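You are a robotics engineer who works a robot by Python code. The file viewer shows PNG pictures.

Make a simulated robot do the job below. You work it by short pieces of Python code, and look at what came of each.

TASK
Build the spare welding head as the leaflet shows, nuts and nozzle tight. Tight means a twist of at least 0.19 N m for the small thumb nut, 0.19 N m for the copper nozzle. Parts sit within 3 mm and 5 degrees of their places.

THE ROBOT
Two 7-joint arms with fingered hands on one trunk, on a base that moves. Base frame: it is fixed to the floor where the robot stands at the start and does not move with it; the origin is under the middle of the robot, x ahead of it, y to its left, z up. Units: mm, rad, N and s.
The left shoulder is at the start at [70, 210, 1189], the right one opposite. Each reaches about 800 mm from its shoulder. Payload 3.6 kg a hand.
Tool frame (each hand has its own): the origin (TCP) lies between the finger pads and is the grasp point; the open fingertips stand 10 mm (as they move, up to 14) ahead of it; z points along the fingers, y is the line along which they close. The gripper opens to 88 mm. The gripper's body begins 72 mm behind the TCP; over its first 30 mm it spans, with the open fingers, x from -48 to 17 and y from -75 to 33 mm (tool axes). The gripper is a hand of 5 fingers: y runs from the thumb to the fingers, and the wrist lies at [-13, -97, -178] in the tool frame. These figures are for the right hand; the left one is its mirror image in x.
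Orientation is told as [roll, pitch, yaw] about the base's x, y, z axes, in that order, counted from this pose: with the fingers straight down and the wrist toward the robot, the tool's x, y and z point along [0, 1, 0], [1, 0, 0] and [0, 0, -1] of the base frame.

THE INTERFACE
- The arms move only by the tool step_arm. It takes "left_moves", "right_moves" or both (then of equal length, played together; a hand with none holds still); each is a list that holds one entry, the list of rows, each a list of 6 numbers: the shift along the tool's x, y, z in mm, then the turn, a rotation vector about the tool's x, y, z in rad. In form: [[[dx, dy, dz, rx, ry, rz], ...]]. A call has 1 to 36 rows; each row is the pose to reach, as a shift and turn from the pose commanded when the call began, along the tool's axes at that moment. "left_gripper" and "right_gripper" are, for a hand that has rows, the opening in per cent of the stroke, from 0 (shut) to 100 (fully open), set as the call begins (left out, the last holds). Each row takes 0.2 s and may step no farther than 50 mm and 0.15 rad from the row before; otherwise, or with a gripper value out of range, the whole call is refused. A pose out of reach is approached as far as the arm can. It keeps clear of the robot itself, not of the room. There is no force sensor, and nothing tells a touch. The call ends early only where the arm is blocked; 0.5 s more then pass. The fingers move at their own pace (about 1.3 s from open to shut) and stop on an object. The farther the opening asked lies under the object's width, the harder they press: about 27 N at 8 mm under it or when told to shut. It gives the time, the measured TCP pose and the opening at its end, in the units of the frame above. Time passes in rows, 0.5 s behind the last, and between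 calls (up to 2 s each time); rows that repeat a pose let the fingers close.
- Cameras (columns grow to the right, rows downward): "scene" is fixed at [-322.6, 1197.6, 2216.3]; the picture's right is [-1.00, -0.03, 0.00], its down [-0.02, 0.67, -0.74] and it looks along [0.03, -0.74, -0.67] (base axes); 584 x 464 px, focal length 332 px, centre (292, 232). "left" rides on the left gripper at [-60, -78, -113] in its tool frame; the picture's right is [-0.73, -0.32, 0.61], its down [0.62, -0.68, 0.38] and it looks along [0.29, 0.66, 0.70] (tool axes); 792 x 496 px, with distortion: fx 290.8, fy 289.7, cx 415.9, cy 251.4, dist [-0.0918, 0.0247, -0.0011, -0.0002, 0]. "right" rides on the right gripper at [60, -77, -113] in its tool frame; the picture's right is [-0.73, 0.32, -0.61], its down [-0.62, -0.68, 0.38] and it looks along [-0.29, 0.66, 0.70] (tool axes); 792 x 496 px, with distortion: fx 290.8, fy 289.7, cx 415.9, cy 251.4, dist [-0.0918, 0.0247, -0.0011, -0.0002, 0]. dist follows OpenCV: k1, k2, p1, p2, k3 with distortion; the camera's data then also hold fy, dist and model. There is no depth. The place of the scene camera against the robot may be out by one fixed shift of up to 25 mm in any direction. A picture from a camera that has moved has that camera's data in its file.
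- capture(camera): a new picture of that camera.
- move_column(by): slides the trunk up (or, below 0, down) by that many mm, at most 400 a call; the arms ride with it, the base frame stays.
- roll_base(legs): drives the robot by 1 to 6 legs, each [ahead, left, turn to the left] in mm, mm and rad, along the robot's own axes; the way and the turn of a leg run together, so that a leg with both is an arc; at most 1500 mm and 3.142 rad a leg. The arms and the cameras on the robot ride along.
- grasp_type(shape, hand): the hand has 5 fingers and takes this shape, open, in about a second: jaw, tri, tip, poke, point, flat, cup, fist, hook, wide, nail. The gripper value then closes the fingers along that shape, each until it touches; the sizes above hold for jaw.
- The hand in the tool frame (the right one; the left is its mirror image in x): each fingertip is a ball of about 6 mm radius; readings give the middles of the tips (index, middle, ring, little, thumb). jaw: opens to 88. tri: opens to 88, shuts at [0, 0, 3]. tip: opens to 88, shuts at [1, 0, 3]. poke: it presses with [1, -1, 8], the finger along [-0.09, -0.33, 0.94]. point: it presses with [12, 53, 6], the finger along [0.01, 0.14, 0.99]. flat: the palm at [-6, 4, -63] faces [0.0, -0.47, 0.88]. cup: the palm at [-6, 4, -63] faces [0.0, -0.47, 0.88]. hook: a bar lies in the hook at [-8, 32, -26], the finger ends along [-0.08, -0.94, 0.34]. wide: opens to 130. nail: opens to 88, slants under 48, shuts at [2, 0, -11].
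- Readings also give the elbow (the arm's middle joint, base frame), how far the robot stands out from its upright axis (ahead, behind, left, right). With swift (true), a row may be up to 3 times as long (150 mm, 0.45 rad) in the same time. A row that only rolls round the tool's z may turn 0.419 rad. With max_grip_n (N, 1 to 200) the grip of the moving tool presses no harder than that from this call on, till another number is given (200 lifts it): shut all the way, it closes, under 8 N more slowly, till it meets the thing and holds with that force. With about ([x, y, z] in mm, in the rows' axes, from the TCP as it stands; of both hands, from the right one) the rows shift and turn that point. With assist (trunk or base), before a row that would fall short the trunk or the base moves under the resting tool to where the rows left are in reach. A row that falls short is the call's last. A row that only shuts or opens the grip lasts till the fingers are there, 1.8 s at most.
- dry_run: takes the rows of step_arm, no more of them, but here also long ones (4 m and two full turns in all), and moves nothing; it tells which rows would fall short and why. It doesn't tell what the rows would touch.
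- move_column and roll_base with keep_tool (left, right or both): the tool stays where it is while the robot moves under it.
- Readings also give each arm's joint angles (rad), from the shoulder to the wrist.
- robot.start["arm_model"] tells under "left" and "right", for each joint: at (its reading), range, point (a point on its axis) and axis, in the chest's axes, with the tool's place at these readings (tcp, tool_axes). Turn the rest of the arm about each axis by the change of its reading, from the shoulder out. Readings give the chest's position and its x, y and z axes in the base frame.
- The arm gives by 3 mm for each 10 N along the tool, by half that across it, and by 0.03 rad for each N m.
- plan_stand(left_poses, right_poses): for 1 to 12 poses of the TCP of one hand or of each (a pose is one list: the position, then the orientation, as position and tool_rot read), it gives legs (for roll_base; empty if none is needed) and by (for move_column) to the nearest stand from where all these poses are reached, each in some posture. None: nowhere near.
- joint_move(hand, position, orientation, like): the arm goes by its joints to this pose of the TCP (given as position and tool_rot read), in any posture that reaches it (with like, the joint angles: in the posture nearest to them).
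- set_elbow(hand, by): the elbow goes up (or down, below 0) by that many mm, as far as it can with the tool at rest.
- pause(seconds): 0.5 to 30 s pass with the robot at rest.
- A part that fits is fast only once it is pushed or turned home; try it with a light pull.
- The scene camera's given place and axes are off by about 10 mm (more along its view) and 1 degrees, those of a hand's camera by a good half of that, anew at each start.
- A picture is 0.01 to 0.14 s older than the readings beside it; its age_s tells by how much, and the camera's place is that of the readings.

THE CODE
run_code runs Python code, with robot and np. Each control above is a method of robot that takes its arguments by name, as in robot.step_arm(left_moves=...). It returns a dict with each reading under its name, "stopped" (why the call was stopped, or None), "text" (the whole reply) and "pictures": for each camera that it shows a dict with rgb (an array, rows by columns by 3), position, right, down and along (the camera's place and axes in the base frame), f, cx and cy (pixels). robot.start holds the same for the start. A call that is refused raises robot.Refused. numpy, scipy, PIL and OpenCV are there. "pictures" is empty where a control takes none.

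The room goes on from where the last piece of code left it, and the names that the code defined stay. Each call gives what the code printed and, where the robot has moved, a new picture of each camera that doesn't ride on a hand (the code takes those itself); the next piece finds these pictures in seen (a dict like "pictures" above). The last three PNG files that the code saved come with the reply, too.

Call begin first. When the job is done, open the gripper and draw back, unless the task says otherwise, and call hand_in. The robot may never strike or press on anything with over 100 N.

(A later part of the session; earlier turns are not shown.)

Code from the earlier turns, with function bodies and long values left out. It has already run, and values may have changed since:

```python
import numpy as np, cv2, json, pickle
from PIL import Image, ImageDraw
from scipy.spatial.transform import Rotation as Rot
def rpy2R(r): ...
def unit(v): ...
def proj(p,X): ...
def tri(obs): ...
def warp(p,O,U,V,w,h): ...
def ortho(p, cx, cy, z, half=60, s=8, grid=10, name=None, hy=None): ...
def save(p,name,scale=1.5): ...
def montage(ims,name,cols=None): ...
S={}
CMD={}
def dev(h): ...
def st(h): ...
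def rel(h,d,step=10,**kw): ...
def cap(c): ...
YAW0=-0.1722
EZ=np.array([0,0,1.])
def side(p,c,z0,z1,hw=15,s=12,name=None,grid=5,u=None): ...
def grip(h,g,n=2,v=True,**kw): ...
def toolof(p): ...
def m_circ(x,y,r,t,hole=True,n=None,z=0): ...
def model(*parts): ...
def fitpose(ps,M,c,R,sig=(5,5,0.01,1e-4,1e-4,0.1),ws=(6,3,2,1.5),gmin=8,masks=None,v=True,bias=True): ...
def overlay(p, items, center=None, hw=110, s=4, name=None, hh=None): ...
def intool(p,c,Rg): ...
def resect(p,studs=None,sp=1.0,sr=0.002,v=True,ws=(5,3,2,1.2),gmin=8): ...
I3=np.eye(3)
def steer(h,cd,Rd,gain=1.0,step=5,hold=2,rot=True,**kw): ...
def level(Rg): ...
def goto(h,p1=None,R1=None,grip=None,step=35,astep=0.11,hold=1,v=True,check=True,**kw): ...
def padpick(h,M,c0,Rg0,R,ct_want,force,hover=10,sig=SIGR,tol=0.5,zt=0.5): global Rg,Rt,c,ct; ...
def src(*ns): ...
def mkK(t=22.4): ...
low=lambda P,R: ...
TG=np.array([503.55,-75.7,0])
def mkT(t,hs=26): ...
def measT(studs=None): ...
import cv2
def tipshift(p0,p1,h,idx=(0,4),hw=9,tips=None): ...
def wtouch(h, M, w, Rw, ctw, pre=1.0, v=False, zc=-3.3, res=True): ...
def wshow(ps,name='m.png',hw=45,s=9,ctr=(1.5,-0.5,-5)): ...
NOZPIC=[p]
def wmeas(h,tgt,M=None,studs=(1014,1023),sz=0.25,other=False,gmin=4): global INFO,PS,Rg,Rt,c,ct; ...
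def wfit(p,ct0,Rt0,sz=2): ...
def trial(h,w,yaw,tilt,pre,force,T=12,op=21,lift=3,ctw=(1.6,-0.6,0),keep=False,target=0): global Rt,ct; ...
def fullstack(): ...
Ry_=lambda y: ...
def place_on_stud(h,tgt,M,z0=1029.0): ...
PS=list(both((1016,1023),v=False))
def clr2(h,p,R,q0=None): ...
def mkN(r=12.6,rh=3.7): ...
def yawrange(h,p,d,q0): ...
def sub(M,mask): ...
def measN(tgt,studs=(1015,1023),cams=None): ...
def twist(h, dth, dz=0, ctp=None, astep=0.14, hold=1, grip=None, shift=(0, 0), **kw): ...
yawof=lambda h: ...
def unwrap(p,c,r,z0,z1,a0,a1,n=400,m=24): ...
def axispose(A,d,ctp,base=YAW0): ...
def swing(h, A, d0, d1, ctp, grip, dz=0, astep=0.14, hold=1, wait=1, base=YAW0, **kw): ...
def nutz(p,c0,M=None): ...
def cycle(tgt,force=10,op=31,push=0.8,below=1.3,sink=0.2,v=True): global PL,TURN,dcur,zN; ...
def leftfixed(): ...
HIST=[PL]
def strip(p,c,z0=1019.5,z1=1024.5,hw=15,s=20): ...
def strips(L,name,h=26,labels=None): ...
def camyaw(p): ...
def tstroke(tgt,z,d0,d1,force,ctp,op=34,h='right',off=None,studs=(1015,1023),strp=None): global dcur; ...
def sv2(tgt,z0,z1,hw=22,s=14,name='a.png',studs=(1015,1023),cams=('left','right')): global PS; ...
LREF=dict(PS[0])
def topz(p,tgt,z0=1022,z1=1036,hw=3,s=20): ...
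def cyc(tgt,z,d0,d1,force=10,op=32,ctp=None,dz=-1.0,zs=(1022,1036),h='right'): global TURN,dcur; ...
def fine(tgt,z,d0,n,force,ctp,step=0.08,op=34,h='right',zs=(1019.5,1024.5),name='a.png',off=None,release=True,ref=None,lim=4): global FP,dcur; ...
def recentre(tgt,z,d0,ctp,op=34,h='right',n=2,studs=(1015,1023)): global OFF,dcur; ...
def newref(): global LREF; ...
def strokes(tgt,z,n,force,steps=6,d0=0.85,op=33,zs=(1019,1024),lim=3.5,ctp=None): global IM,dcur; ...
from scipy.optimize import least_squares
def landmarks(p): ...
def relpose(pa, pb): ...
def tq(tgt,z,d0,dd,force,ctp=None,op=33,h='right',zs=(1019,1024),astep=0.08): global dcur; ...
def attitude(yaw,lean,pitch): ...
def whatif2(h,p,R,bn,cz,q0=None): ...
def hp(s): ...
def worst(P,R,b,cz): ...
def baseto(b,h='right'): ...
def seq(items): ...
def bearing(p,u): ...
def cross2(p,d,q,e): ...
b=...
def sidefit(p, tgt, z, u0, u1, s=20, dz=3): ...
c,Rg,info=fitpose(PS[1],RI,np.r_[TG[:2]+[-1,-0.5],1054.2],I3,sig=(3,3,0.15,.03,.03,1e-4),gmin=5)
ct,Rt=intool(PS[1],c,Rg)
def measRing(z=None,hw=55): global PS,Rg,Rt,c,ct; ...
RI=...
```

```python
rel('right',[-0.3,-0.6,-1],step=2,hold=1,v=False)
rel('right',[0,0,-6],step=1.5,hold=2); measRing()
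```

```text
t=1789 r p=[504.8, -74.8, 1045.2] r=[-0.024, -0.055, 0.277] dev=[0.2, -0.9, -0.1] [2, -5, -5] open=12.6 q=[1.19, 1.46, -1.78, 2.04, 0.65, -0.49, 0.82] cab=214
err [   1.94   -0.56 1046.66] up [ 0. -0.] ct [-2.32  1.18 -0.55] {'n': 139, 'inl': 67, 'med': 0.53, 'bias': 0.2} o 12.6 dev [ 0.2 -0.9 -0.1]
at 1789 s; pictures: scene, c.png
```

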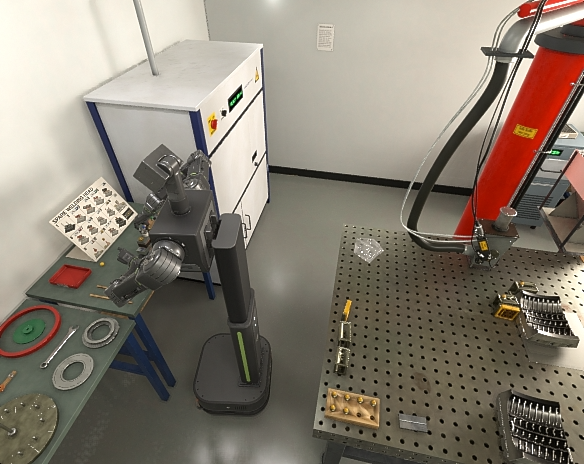

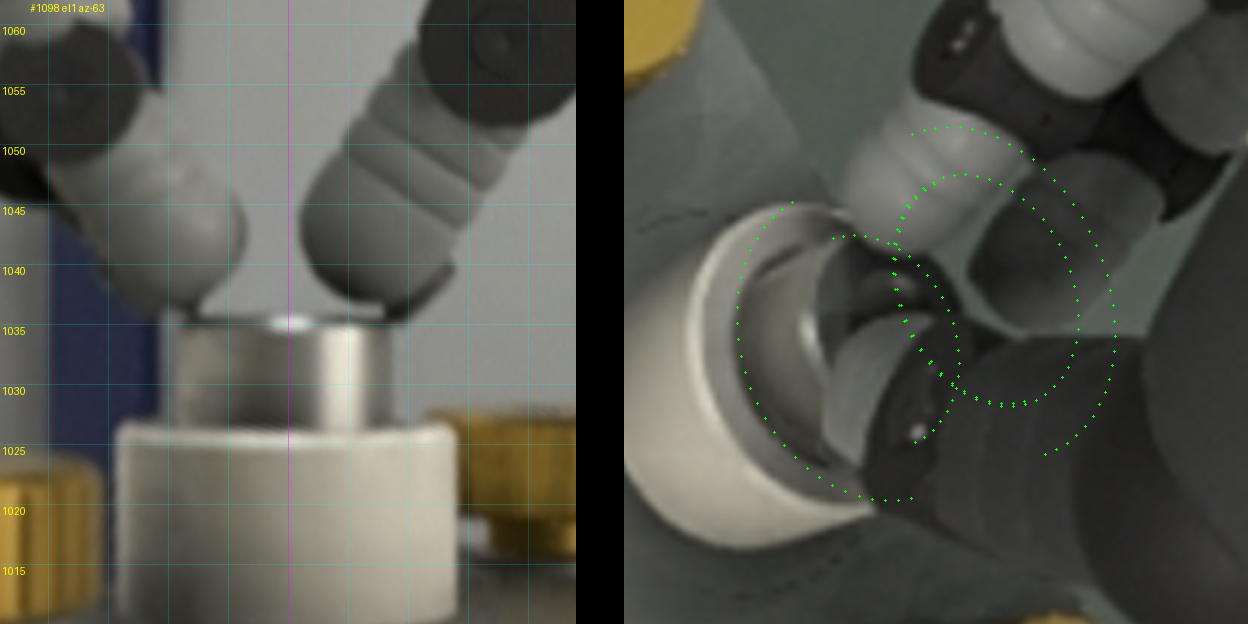

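```python
rel('right',[0,0,4],step=4,hold=0,v=False); grip('right',40/0.88,1); rel('right',[0,0,20],step=10,hold=2)
PS=[resect(cap(k),(1015,1023),v=False) for k in ('left','right')]
c,Rg,info=fitpose(PS,RI,np.r_[TG[:2],1027],I3,sig=(1.5,1.5,1,.02,.02,1e-4),gmin=5); print(c-TG,Rg[:2,2])
montage([side(PS[0],TG,1000,1045,hw=26,s=14),overlay(PS[1],[(RI,c,Rg)],center=c-EZ*4,hw=45,s=7)],'c.png'); save(PS[1],'a.png')
```

```text
open 39.2 [[6.8, 26.4, 2.8], [-6.6, 25.7, 2.8], [-21.1, -6.0, -46.3], [-29.6, -7.1, -52.2], [-0.1, -26.7, 2.0]] dev [ 0.1 -0.8  0.1]
t=1792 r p=[505.2, -75.1, 1069.9] r=[-0.024, -0.055, 0.277] dev=[0.6, -1.2, 0.6] [2, -5, -5] open=39.7 q=[1.23, 1.49, -1.74, 2.08, 0.76, -0.54, 0.73] cab=216
fit [ 503.41  -74.97 1027.45] rpy [0.0549, 0.0202, 0.0006] d [-0.14  0.73  0.45] {'n': 259, 'inl': 145, 'med': 0.38, 'bias': -0.49}
[  -0.14    0.73 1027.45] [ 0.02 -0.05]
at 1792 s; pictures: scene, c.png, a.png
```

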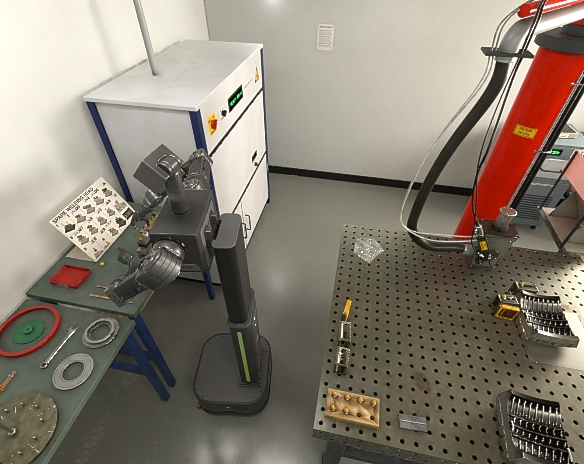

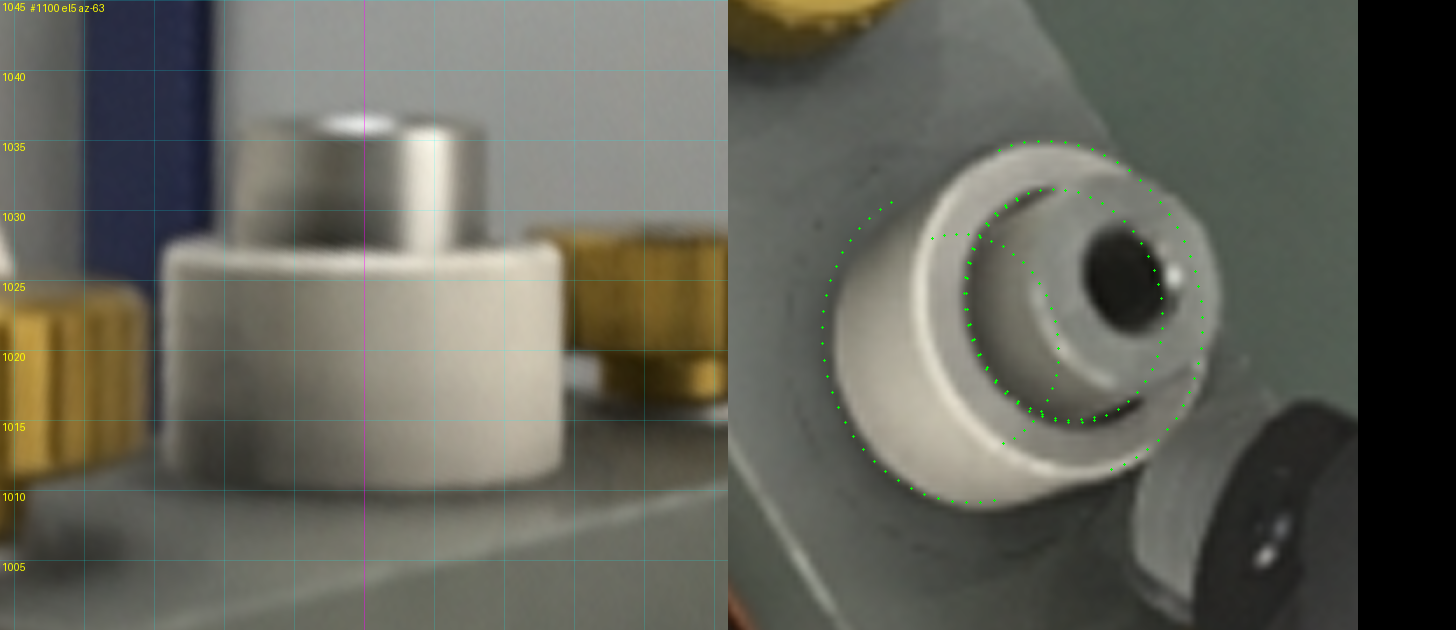

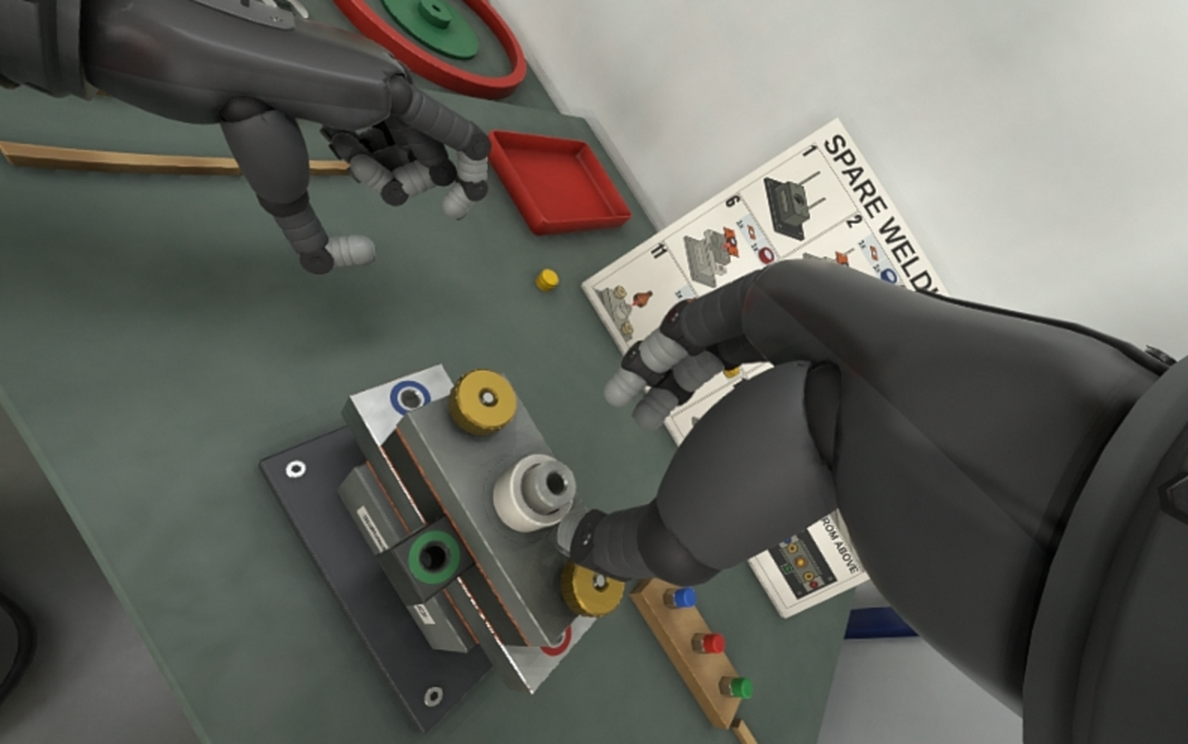

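```python
print(type(NOZPIC)); NP_=NOZPIC if isinstance(NOZPIC,list) else [NOZPIC]
NZ=np.array([402,-180,880.])
montage([side(q,NZ,865,925,hw=25,s=10) for q in NP_]+[side(LREF,NZ,865,925,hw=25,s=10)],'a.png')
for yaw in (-0.9,-0.5,-0.17,0.2,0.5):
    print(yaw,clr2('right',NZ+EZ*12,[0,0,yaw]))
```

```text
<class 'list'>
-0.9 {'e': 0.0, 'q': [0.7, 1.28, -1.75, 1.8, 0.12, -1.01, 2.29], 'handFS': 39, 'armFS': 72, 'leaf': 295, 'cab': 161}
-0.5 {'e': 0.0, 'q': [0.66, 1.35, -1.75, 1.78, -0.13, -0.73, 2.14], 'handFS': 44, 'armFS': 89, 'leaf': 290, 'cab': 151}
-0.17 {'e': 0.0, 'q': [0.57, 1.39, -1.67, 1.72, -0.36, -0.46, 2.07], 'handFS': 38, 'armFS': 99, 'leaf': 290, 'cab': 146}
0.2 {'e': 0.0, 'q': [0.05, 1.38, -1.04, 1.61, -0.61, -0.09, 1.92], 'handFS': 36, 'armFS': 102, 'leaf': 290, 'cab': 142}
0.5 {'e': 0.0, 'q': [0.87, 1.38, -1.97, 1.5, 0.62, 0.22, 0.59], 'handFS': 37, 'armFS': 101, 'leaf': 289, 'cab': 150}
at 1792 s; pictures: a.png
```

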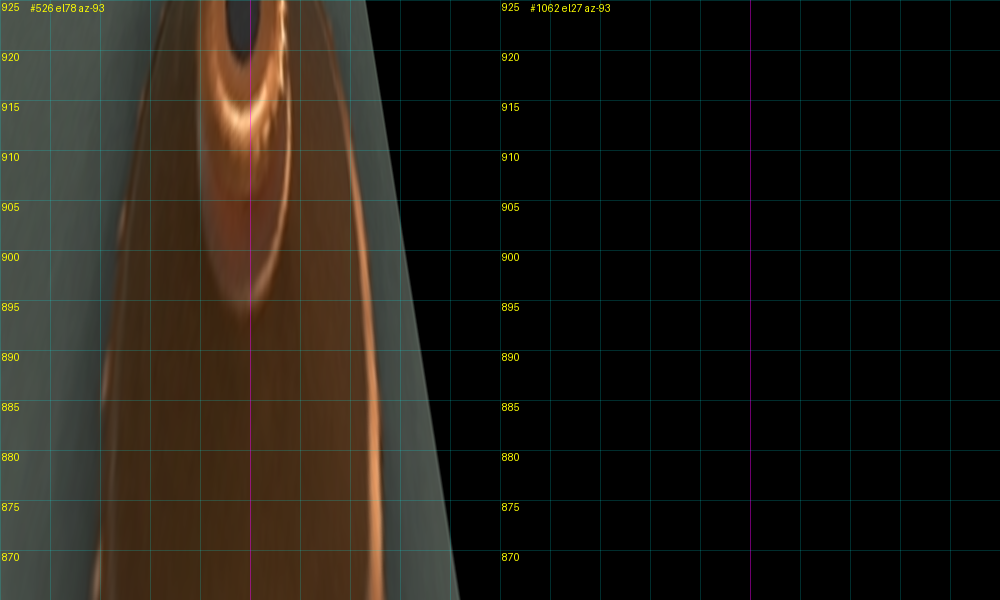

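```python
RZ=rpy2R([0,0,-0.4])
goto('right',[440,-190,1080],RZ,46/0.88,step=25,hold=0)
goto('right',[400,-186,960],RZ,step=25,hold=2)
p=resect(cap('right'),(1015,1023)); NP1=p; save(p,'b.png')
montage([side(q,NZ,865,925,hw=25,s=10) for q in (HIST[0],p)]+[ortho(NP_[0],402,-180,888,half=30,s=10)],'a.png')
```

```text
t=1794 r p=[440.8, -192.1, 1081.5] r=[-0.001, -0.001, -0.4] dev=[0.8, -2.1, 1.5] [-1, -1, 0] open=44.7 q=[1.22, 1.76, -1.74, 2.16, 0.62, -0.78, 1.28] cab=196
t=1796 r p=[398.7, -188.6, 958.9] r=[-0.002, -0.001, -0.4] dev=[-1.3, -2.6, -1.1] [-2, 0, 0] open=44.7 q=[1.05, 1.57, -2.02, 1.99, -0.02, -0.65, 1.91] cab=203
 resect right [ 0.33  0.61 -0.39] [-0.57 -0.92  0.11] {'n': 215, 'inl': 147, 'med': 0.22, 'bias': 0.34}
at 1795 s; pictures: scene, b.png, a.png
```

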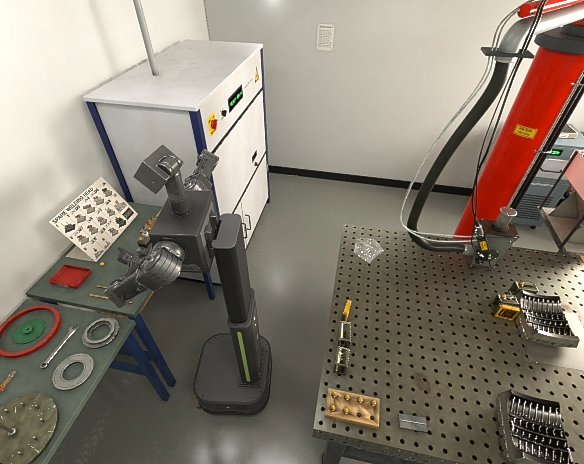

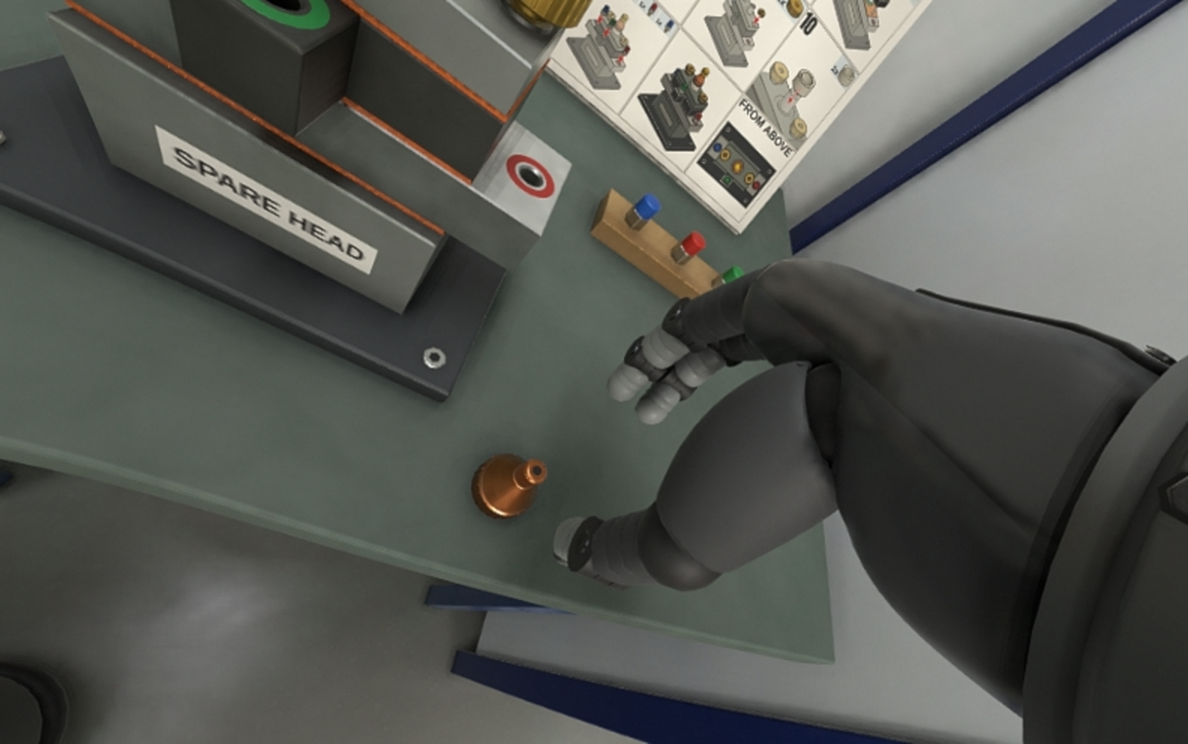

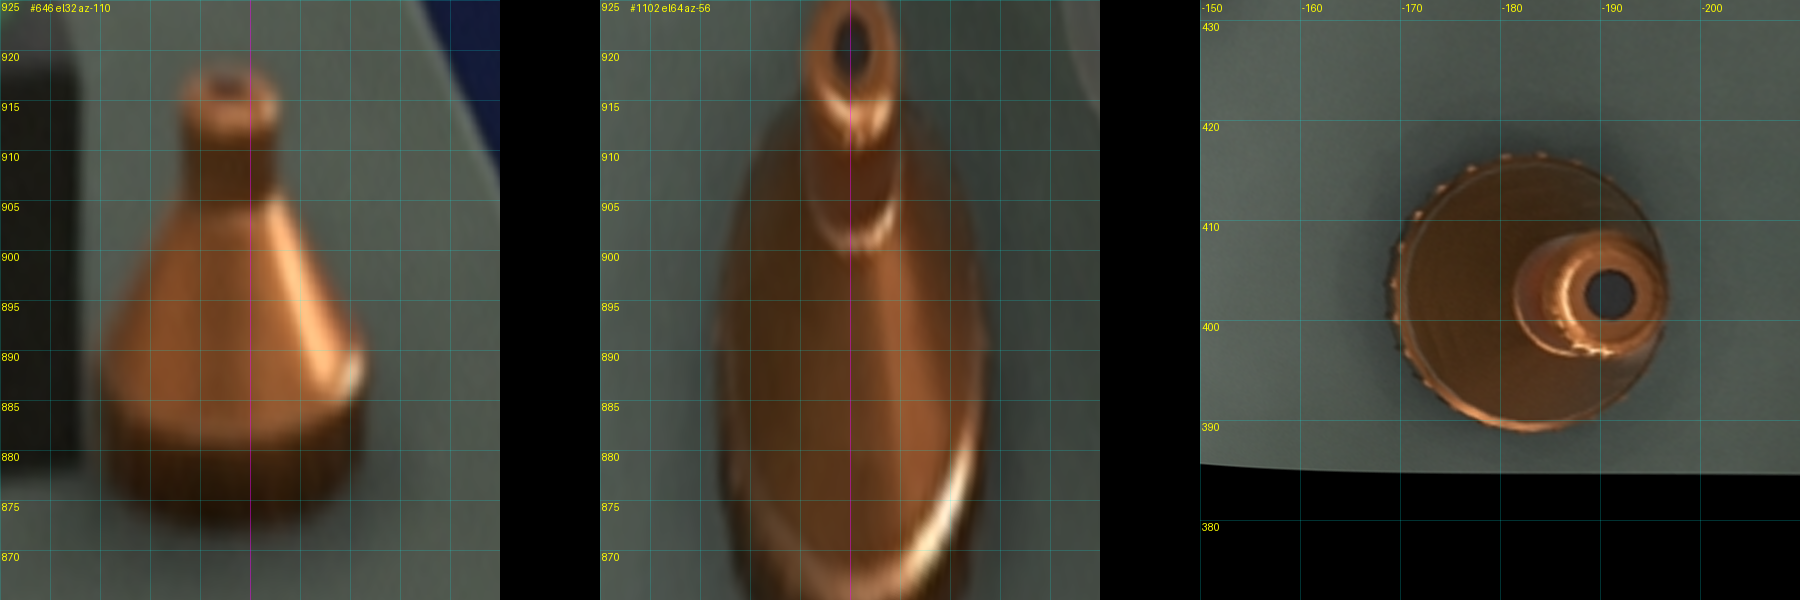

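```python
def sidept(p,tgt,uo,z):
    c_=np.array([tgt[0],tgt[1],0.]); d=c_-p['position']; d[2]=0; d=unit(d); u=np.array([d[1],-d[0],0]); return proj(p,(c_+u*uo+EZ*z)[None])[0]
obs=[(HIST[0],sidept(HIST[0],NZ,-2.2,916.3)),(NP1,sidept(NP1,NZ,0.2,920.3)),(NP_[0],proj(NP_[0],np.array([[402.5,-191,888.]]))[0])]
X=tri(obs); print(X)
X=np.array(X[0] if isinstance(X,tuple) else X).ravel()[:3]
NZM=model((m_circ(0,0,4.7,0.8,hole=False,n=24),None),(m_circ(0,0,2.0,0.01,hole=True,n=16),None),(m_circ(0,0,13.6,8,hole=False,n=48,z=-(X[2]-888)),None))
c,Rg,info=fitpose([NP1,NP_[0]],NZM,X,I3,sig=(2,2,1,1e-4,1e-4,1e-4),gmin=5,ws=(3,2,1.5))
montage([overlay(q,[(NZM,c,Rg)],center=c-EZ*15,hw=40,s=7) for q in (NP1,NP_[0],HIST[0])],'a.png')
```

```text
(array([ 403.16, -182.77,  915.17]), [0.18, 0.4, 0.55])
fit [ 402.74 -182.8   915.93] rpy [-0.0, -0.0, 0.0] d [-0.43 -0.03  0.75] {'n': 156, 'inl': 72, 'med': 0.59, 'bias': 0.12}
at 1795 s; pictures: a.png
```

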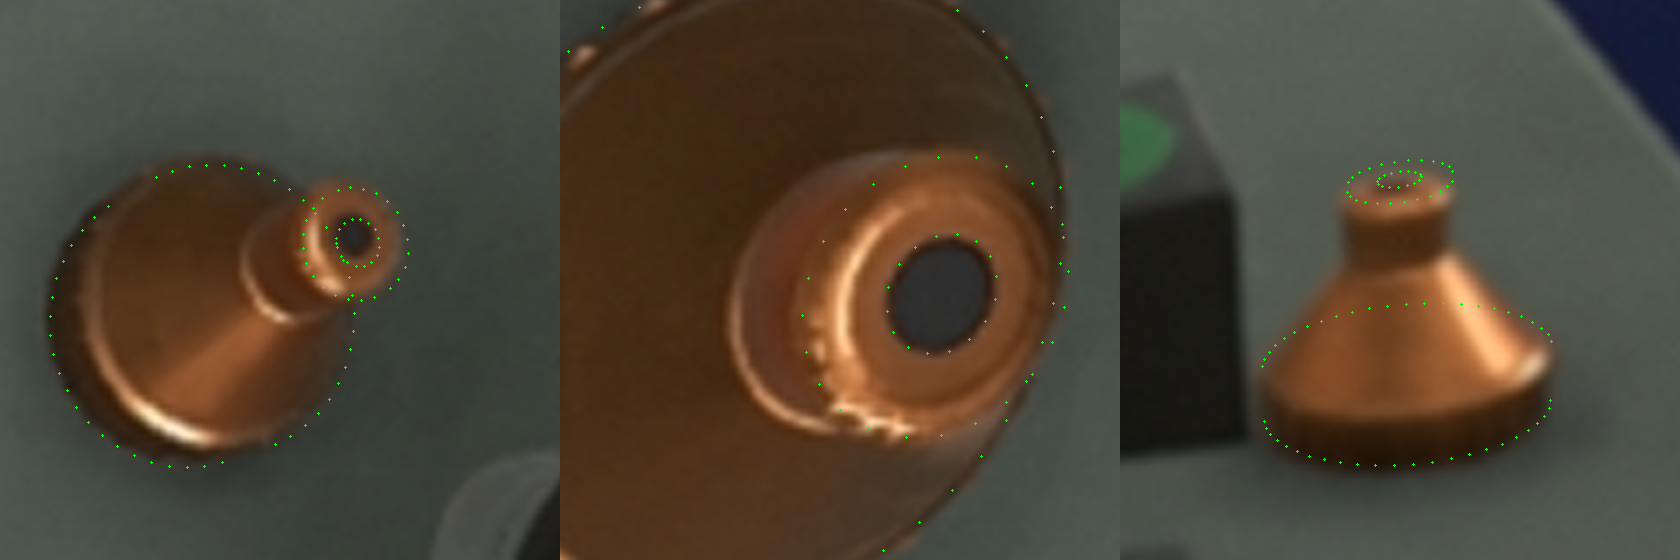

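```python
NZM=model((m_circ(0,0,4.7,1.0,hole=False,n=24),None),(m_circ(0,0,1.8,0.01,hole=True,n=16),None),(m_circ(0,0,13.7,8.5,hole=False,n=48,z=-27),None))
NZ=np.array([402.9,-182.8,915.3]); grip('right',26/0.88,1,v=False)
p=padpick('right',NZM,NZ,I3,RZ,[-0.4,0.3,-1.0],10,hover=13,sig=(3,3,0.5,1e-4,1e-4,1e-4))
print(ct, st('right'))
p=cap('right'); t,R=toolof(p); c=t+R@ct; overlay(p,[(NZM,c,I3)],center=c-EZ*10,hw=60,s=7,name='b.png')
```

```text
settle [-0.45  0.35 11.44] [-0.   0.  -0.4] {'n': 72, 'inl': 47, 'med': 0.26, 'bias': -0.27}
 settle [-0.09  1.66  0.15] [-0.   0.  -0.4] {'n': 69, 'inl': 47, 'med': 0.2, 'bias': -0.14}
 settle [ 0.47  0.66 -0.64] [-0.   0.  -0.4] {'n': 73, 'inl': 48, 'med': 0.24, 'bias': -0.22}
open 3.8 [[8.4, 7.7, 3.1], [-8.4, -0.2, 0.9], [-21.1, -6.2, -51.1], [-30.0, -7.9, -55.1], [-0.1, -7.5, 0.7]] dev [-1.3 -1.6  0.7]
[ 0.47  0.66 -0.64] t=1802 r p=[402.9, -184.2, 914.4] r=[-0.002, -0.001, -0.4] dev=[-1.3, -1.6, 0.7] [-2, 0, 0] open=3.8 q=[0.95, 1.41, -2.04, 1.83, -0.17, -0.66, 2.13] cab=220
at 1802 s; pictures: scene, b.png
```

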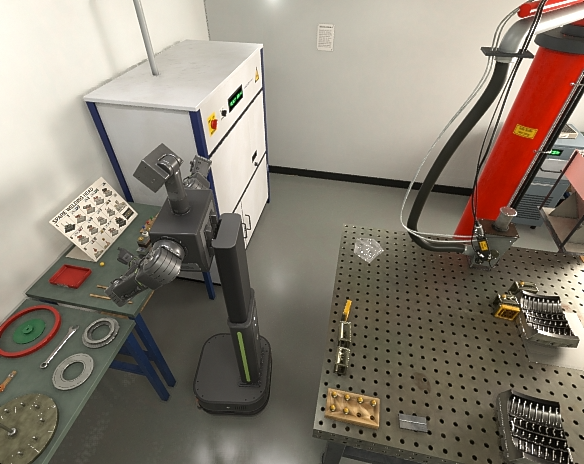

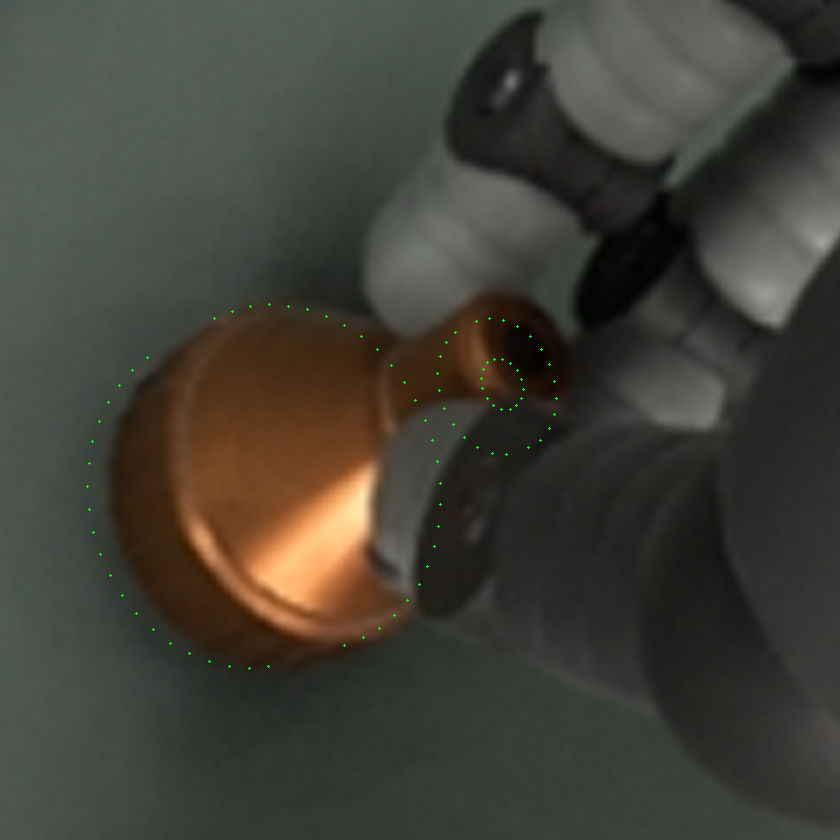

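```python
grip('right',14/0.88,1,max_grip_n=4); grip('right',42/0.88,1,max_grip_n=10)
p=cap('right'); c,Rg,info=fitpose(p,NZM,NZ,I3,sig=(3,3,0.3,1e-4,1e-4,1e-4),gmin=5); overlay(p,[(NZM,c,I3)],center=c-EZ*10,hw=60,s=7,name='b.png'); print(intool(p,c,Rg)[0])
```

```text
open 13.1 [[6.9, 12.4, 3.2], [-6.7, 11.7, 2.8], [-20.7, -6.1, -46.7], [-30.4, -7.5, -52.9], [0.5, -13.4, 3.2]] dev [-1.2 -1.5  0.6]
open 39.7 [[7.1, 27.1, 3.8], [-7.2, 27.1, 3.4], [-20.7, -6.1, -46.7], [-30.4, -7.0, -51.9], [-0.5, -26.7, 3.0]] dev [-1.3 -1.6  0.6]
fit [ 404.87 -184.63  915.22] rpy [-0.0, -0.0, -0.0] d [ 1.97 -1.83 -0.08] {'n': 81, 'inl': 58, 'med': 0.23, 'bias': -0.21}
[ 0.14  1.38 -0.88]
at 1804 s; pictures: scene, b.png
```

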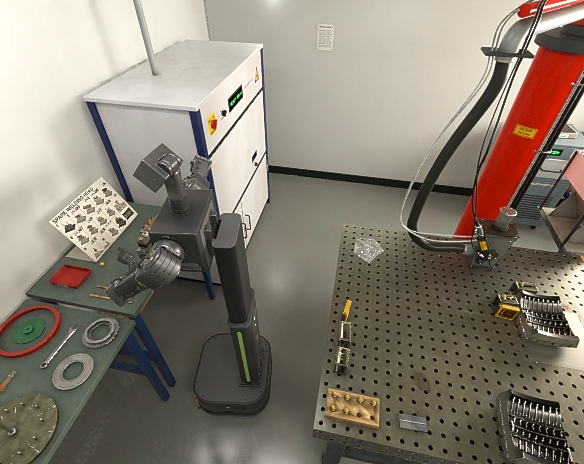

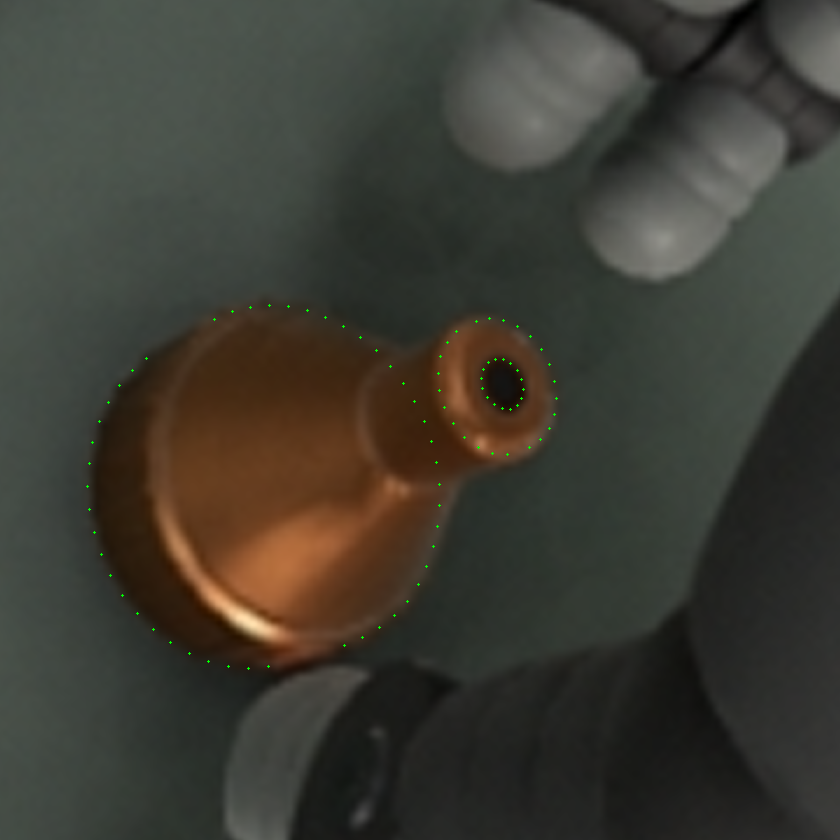

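```python
NZ=c.copy()
p=padpick('right',NZM,NZ,I3,RZ,[-0.6,0.2,-25.6],10,hover=8,sig=(3,3,0.3,1e-4,1e-4,1e-4))
print(ct, st('right'))
p=cap('right'); t,R=toolof(p); c=t+R@ct; im1=overlay(p,[(NZM,c,I3)],center=c-EZ*15,hw=65,s=5)
rel('right',[0,0,10],step=4,hold=2)
p=cap('right'); t,R=toolof(p); c=t+R@ct; montage([im1,overlay(p,[(NZM,c,I3)],center=c-EZ*15,hw=65,s=5)],'b.png')
```

```text
settle [  0.41  -0.53 -16.41] [-0.   0.  -0.4] {'n': 75, 'inl': 55, 'med': 0.33, 'bias': 0.08}
 settle [ -0.26  -0.17 -18.14] [-0.   0.  -0.4] {'n': 75, 'inl': 46, 'med': 0.25, 'bias': -0.18}
 settle [ -0.74   0.27 -18.16] [-0.   0.  -0.4] {'n': 71, 'inl': 47, 'med': 0.24, 'bias': -0.15}
 settle [ -1.08   0.57 -24.32] [-0.   0.  -0.4] {'n': 79, 'inl': 47, 'med': 0.26, 'bias': -0.1}
 settle [ -1.03   0.68 -25.05] [-0.   0.  -0.4] {'n': 75, 'inl': 47, 'med': 0.23, 'bias': -0.13}
open 18.8 [[7.5, 14.3, 4.1], [-7.5, 14.8, 4.0], [-20.7, -6.1, -46.7], [-30.4, -7.0, -51.9], [-0.3, -20.2, 3.1]] dev [ 0.5 -0.1  0.1]
[ -1.03   0.68 -25.05] t=1809 r p=[405.1, -183.0, 889.0] r=[-0.002, -0.003, -0.4] dev=[0.5, -0.1, 0.1] [-3, -2, 0] open=18.8 q=[0.96, 1.34, -2.11, 1.74, -0.24, -0.65, 2.24] cab=228
t=1810 r p=[404.0, -183.2, 898.8] r=[-0.002, -0.001, -0.4] dev=[-0.6, -0.3, -0.1] [-2, 0, 0] open=17.7 q=[0.97, 1.36, -2.1, 1.78, -0.21, -0.66, 2.2] cab=221
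at 1810 s; pictures: scene, b.png
```

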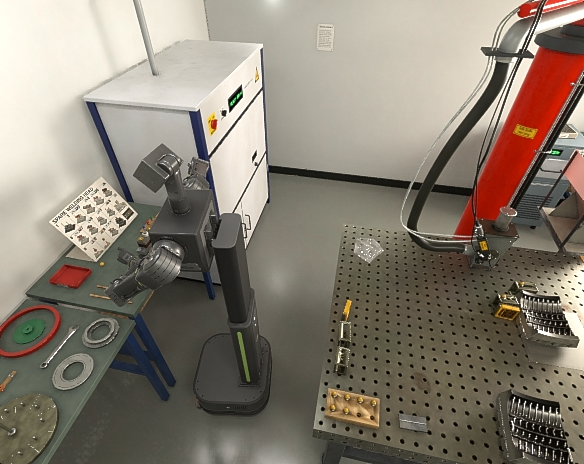

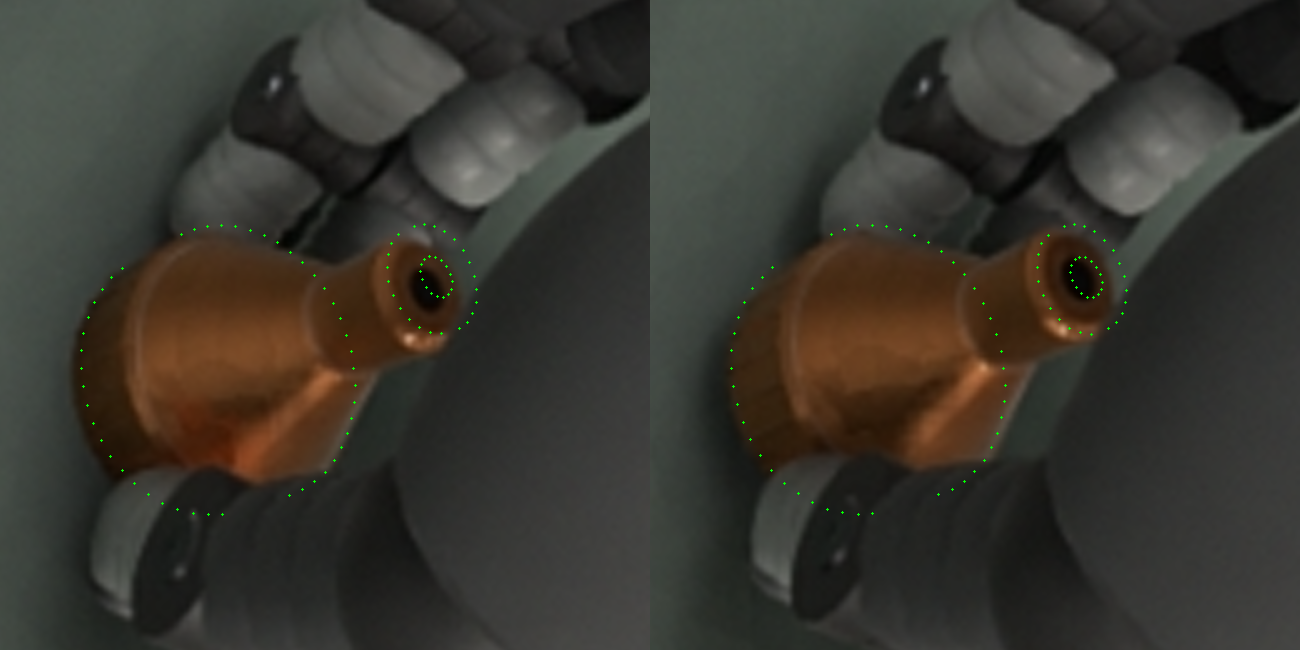

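```python
rel('right',[0,0,60],step=12,hold=0,v=False); goto('right',[415,-186,1075],RZ,step=20,hold=0)
goto('right',np.r_[TG[:2],1075],[0,0,YAW0+0.45],step=15,hold=0)
rel('right',[0,0,-18],step=6,hold=2)
Rt=CMD['right'][1].T@I3
def measZ(z0=1025,z1=1090,hw=60,name='c.png'):
    global c,Rg,ct,Rt,PS
    PS=[resect(cap(k),(1015,1023),v=False) for k in ('left','right')]
    t,R=toolof(PS[1]); c,Rg,info=fitpose(PS,NZM,t+R@ct,R@Rt,sig=(1.5,1.5,1.5,.03,.03,1e-4),gmin=5,v=False,ws=(5,3,1.5)); ct,Rt=intool(PS[1],c,Rg); b=c-Rg[:,2]*35.5
    print('tip',c-TG,'base',b-TG,'up',Rg[:2,2].round(3),'ct',ct,info,'o',S['right_opening'],'dev',dev('right')[0].round(1),'tool-cmd',t-CMD['right'][0])
    montage([side(PS[0],TG,z0,z1,hw=26,s=12),overlay(PS[1],[(NZM,c,Rg)],center=c-EZ*17,hw=hw,s=6.5)],name)
measZ()
```

```text
t=1814 r p=[413.7, -185.6, 1075.2] r=[-0.002, -0.001, -0.4] dev=[-1.3, 0.4, 0.2] [-2, 0, 0] open=17.8 q=[1.25, 1.82, -1.84, 2.22, 0.52, -0.77, 1.34] cab=196
t=1816 r p=[505.4, -74.4, 1076.0] r=[0.001, -0.003, 0.278] dev=[1.8, 1.3, 1.0] [2, -3, 0] open=16.9 q=[1.23, 1.49, -1.7, 2.07, 0.92, -0.59, 0.61] cab=211
t=1818 r p=[504.3, -75.6, 1057.4] r=[0.002, -0.002, 0.278] dev=[0.8, 0.1, 0.4] [2, -1, 0] open=16.9 q=[1.19, 1.46, -1.71, 2.03, 0.86, -0.55, 0.65] cab=215
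tip [  -0.79   -1.96 1082.56] base [  -1.97   -0.99 1047.09] up [ 0.03 -0.03] ct [ -1.35  -0.37 -24.84] {'n': 126, 'inl': 66, 'med': 0.49, 'bias': 0.55} o 16.9 dev [0.8 0.1 0.4] tool-cmd [-0.75 -0.45  0.73]
at 1818 s; pictures: scene, c.png
```

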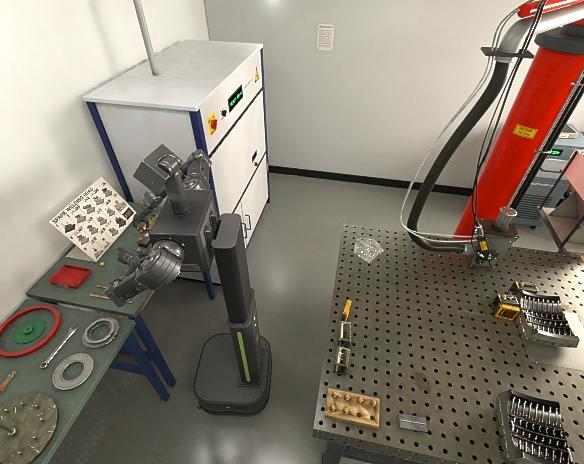

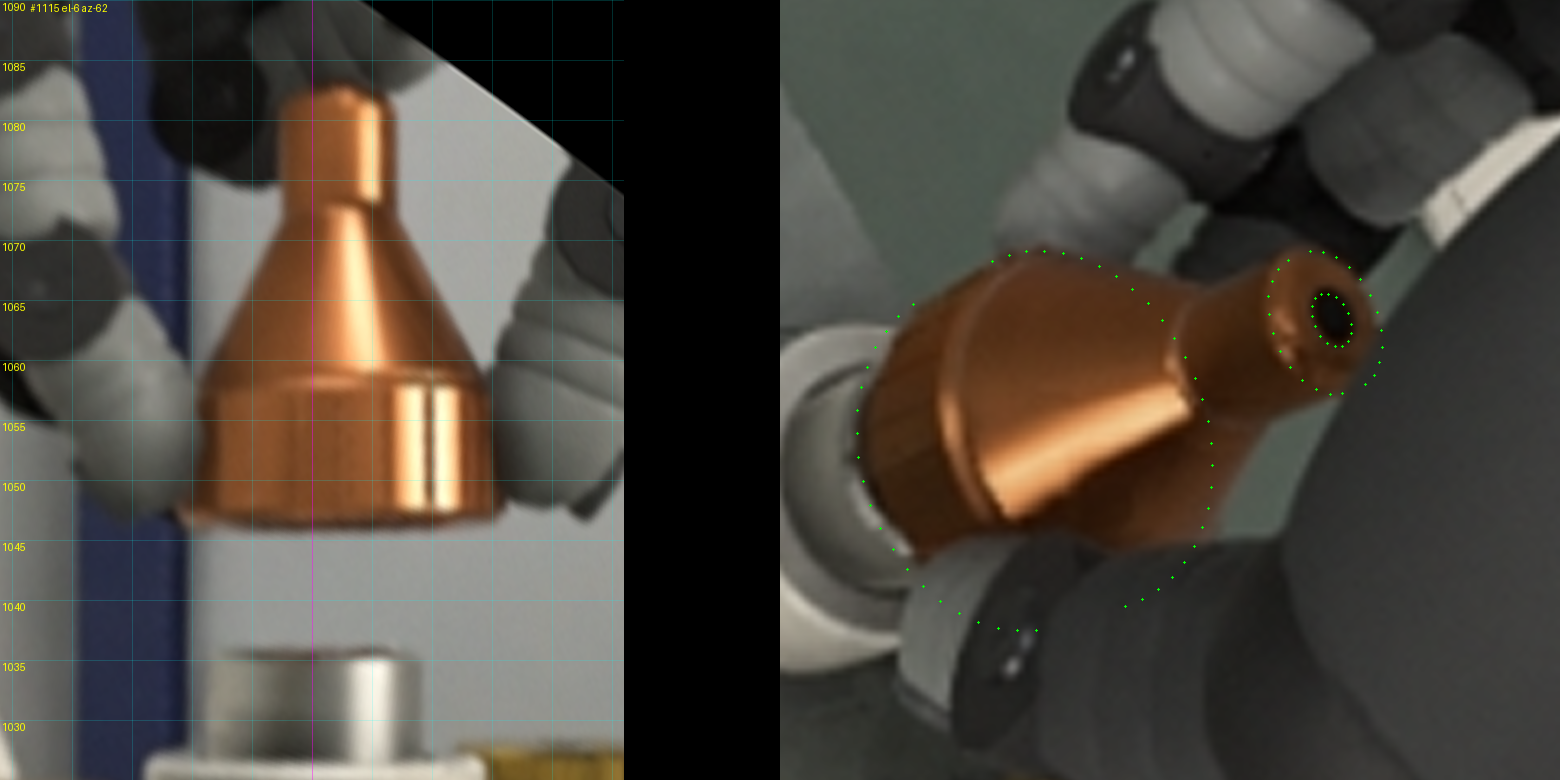

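```python
NZM=model((m_circ(0,0,4.5,1.0,hole=False,n=24),None),(m_circ(0,0,1.8,0.01,hole=True,n=16),None),(m_circ(0,0,13.6,10.8,hole=False,n=64,z=-25),None),(m_circ(0,0,12.9,0.01,hole=False,n=48,z=-24.6),None))
def measZ(z0=1025,z1=1090,hw=60,name='c.png'):
    global c,Rg,ct,Rt,PS,b
    PS=[resect(cap(k),(1015,1023),v=False) for k in ('left','right')]
    t,R=toolof(PS[1]); c,Rg,info=fitpose(PS,NZM,t+R@ct,R@Rt,sig=(1.5,1.5,1.5,.03,.03,1e-4),gmin=5,v=False,ws=(5,3,1.5)); ct,Rt=intool(PS[1],c,Rg); b=c-Rg[:,2]*35.8
    print('tip',c-TG,'base',b-TG,'up',Rg[:2,2].round(3),'ct',ct,info,'o',S['right_opening'],'dev',dev('right')[0].round(1),'tool-cmd',t-CMD['right'][0])
    montage([side(PS[0],TG,z0,z1,hw=26,s=12),overlay(PS[1],[(NZM,c,Rg)],center=c-EZ*17,hw=hw,s=6.5),overlay(PS[0],[(NZM,c,Rg)],center=c-EZ*17,hw=hw,s=6.5)],name)
measZ()
```

```text
tip [  -0.51   -1.29 1082.4 ] base [  -2.13   -1.06 1046.64] up [ 0.04 -0.01] ct [ -0.8    0.05 -24.67] {'n': 195, 'inl': 83, 'med': 0.64, 'bias': -0.03} o 16.9 dev [0.8 0.1 0.4] tool-cmd [-0.72 -0.44  0.73]
at 1818 s; pictures: none, as the robot has not moved
```

```python
im=montage([overlay(PS[1],[(NZM,c,Rg)],center=c-EZ*17,hw=55,s=7),overlay(PS[0],[(NZM,c,Rg)],center=c-EZ*17,hw=55,s=7)],'d.png')
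```

```text
at 1818 s; pictures: d.png
```

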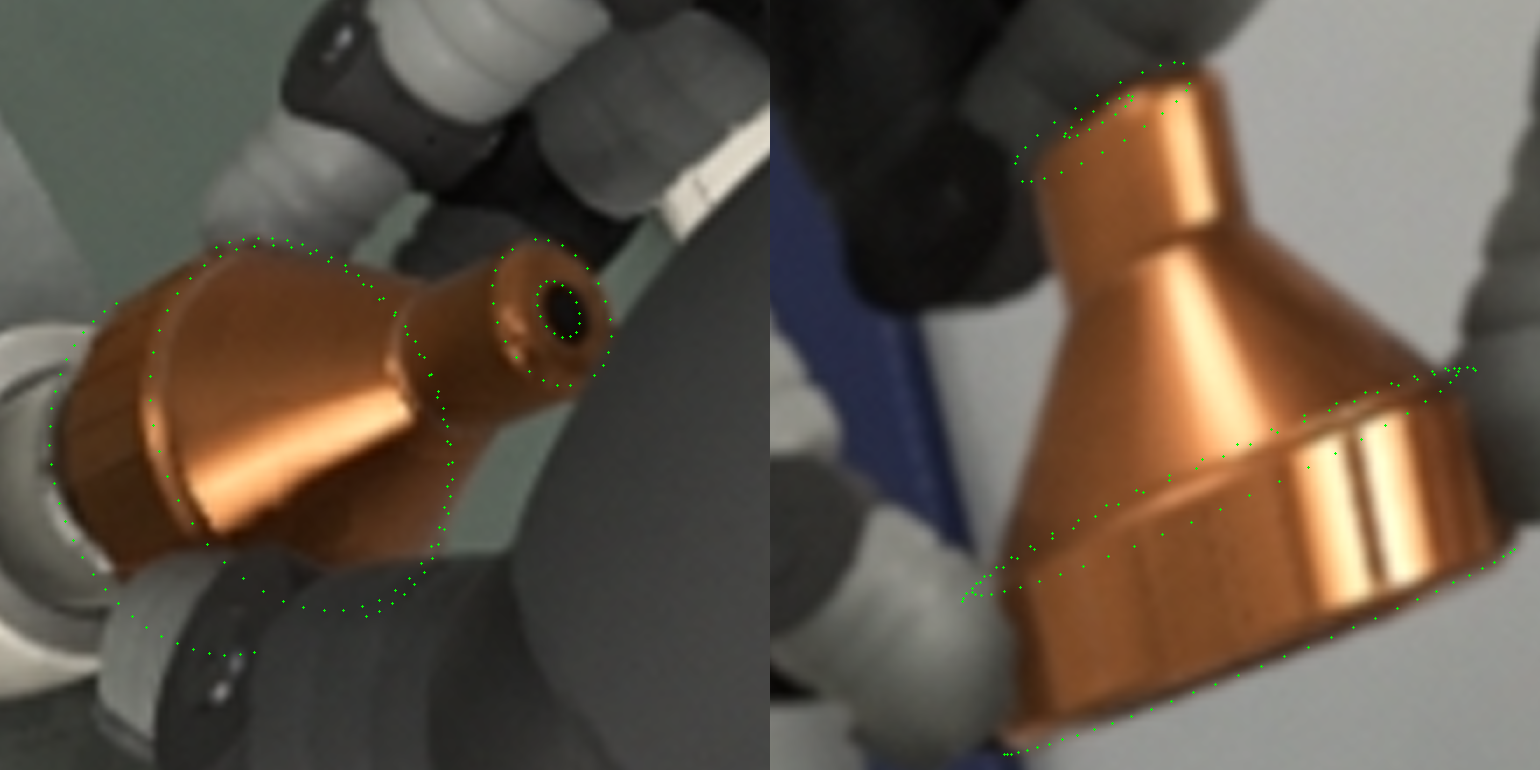

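```python
from scipy.ndimage import map_coordinates, distance_transform_edt
def revpts(prof,n=96,dz=1.5):
    rings=[]; a=np.linspace(0,2*np.pi,n,endpoint=False)
    for (r0,z0),(r1,z1) in zip(prof[:-1],prof[1:]):
        m=max(1,int(abs(z1-z0)/dz))
        for f in np.arange(m)/m: rings.append((r0+(r1-r0)*f,z0+(z1-z0)*f))
    rings.append(prof[-1]); return np.array([np.c_[r*np.cos(a),r*np.sin(a),np.full(n,z)] for r,z in rings])
def outline(p,RP_,c,R,ss=6):
    X=RP_.reshape(-1,3); uv=proj(p,X@R.T+c); lo=uv.min(0)-4; q=((uv-lo)*ss).reshape(len(RP_),-1,2); sz=(np.ceil((uv.max(0)+4-lo)*ss)).astype(int)
    m=np.zeros(sz[::-1],np.uint8)
    for k in range(len(q)-1): cv2.fillConvexPoly(m,cv2.convexHull(np.round(np.r_[q[k],q[k+1]]*16).astype(np.int32)),1,shift=4)
    d=distance_transform_edt(m)-distance_transform_edt(1-m); q=q.reshape(-1,2); dd=map_coordinates(d,q.T[::-1],order=1); k=np.where(dd<1.4)[0]
    g=cv2.GaussianBlur(d.astype(np.float32),(0,0),ss*0.8); gy,gx=np.gradient(g); N=-np.c_[map_coordinates(gx,q[k].T[::-1],order=1),map_coordinates(gy,q[k].T[::-1],order=1)]; N/=np.linalg.norm(N,axis=1)[:,None]+1e-9
    _,i=np.unique(np.round(uv[k]/1.5),axis=0,return_index=True)
    return X[k][i],N[i]
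def score(p,col):
    f=p['rgb'].astype(np.float32); r,g,b_=f[...,0],f[...,1],f[...,2]; s=r+g+b_+30
    return {'copper':(r-0.5*g-0.5*b_)/s,'yellow':(0.5*r+0.5*g-b_)/s,'red':(r-0.5*g-0.5*b_)/s,'green':(g-0.6*r-0.4*b_)/s,'blue':(b_-0.6*r-0.4*g)/s}[col]
def silfit(ps,RP_,c,R,col,sig=(3,3,3,.05,.05),ws=(6,4,2.5,2),thr=0.06,zsel=None):
    c0,Ra=np.array(c,float),R.copy(); x=np.zeros(6); SC=[score(p,col) for p in ps]
    def pose(x): return c0+x[:3],Rot.from_rotvec([x[3],x[4],0]).as_matrix()@Ra
    for w in ws:
        c,R=pose(x); D=[]
        for p,sc in zip(ps,SC):
            X,N=outline(p,RP_,c,R)
            if zsel is not None: k=(X[:,2]>zsel[0])&(X[:,2]<zsel[1]); X,N=X[k],N[k]
            uv=proj(p,X@R.T+c); t=np.arange(-w-1.5,w+1.51,0.25); q=uv[:,None]+N[:,None]*t[None,:,None]
            v=map_coordinates(sc,[q[...,1],q[...,0]],order=1,cval=0); g=v[:,:-12]-v[:,12:]; j=g.argmax(1); ok=(g.max(1)>thr)&(j>0)&(j<g.shape[1]-1); E=[]
            for i in np.where(ok)[0]:
                seg=v[i,j[i]:j[i]+13]; fr=np.clip((seg-seg[-1])/(seg[0]-seg[-1]),0,1); E.append(t[j[i]]+0.25*(fr.sum()-0.5))
            D.append((p,X[ok],N[ok],uv[ok]+N[ok]*np.array(E).reshape(-1,1)))
        def res(x,prior=True):
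            c,R=pose(x); r=np.concatenate([((proj(p,X@R.T+c)-U)*N).sum(1)+x[5] for p,X,N,U in D if len(X)])
            return r
        def full(x):
            r=res(x); return np.r_[np.sign(r)*np.sqrt(np.log1p((r/0.5)**2))*0.5/0.6,x[:5]/np.array(sig),x[5]/0.3]
        x=least_squares(full,x,x_scale=[1,1,1,.02,.02,1]).x
    r=res(x); c,R=pose(x); return c,R,dict(n=[len(d[1]) for d in D],inl=int((abs(r)<0.8).sum()),med=round(float(np.median(abs(r))),2),bias=round(float(x[5]),2))
def silshow(p,RP_,c,R,hw=55,s=6,center=None):
    X,N=outline(p,RP_,c,R); uv=proj(p,X@R.T+c); u0=np.round(uv.mean(0) if center is None else proj(p,np.array(center)[None])[0]).astype(int)
    im=Image.fromarray(p['rgb']).crop((u0[0]-hw,u0[1]-hw,u0[0]+hw,u0[1]+hw)).resize((int(2*hw*s),)*2,Image.BICUBIC); dr=ImageDraw.Draw(im)
    for u in (uv-u0+hw+0.5)*s: dr.ellipse([u[0]-1,u[1]-1,u[0]+1,u[1]+1],fill=(0,255,0))
    return im
NZP=revpts([(13.0,-36),(13.7,-35.3),(13.7,-25.6),(12.9,-24.8),(4.8,-10.5),(4.8,-1.0),(4.0,0)])
c,Rg,info=silfit(PS,NZP,c,I3,'copper'); print('tip',c-TG,'base',c-Rg[:,2]*36-TG,Rg[:2,2].round(3),info)
montage([silshow(p,NZP,c,Rg,s=7) for p in PS],'e.png')
```

```text
tip [  -1.75   -1.23 1082.45] base [  -1.28   -1.41 1046.45] [-0.01  0.01] {'n': [106, 100], 'inl': 154, 'med': 0.42, 'bias': -0.48}
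at 1818 s; pictures: e.png
```

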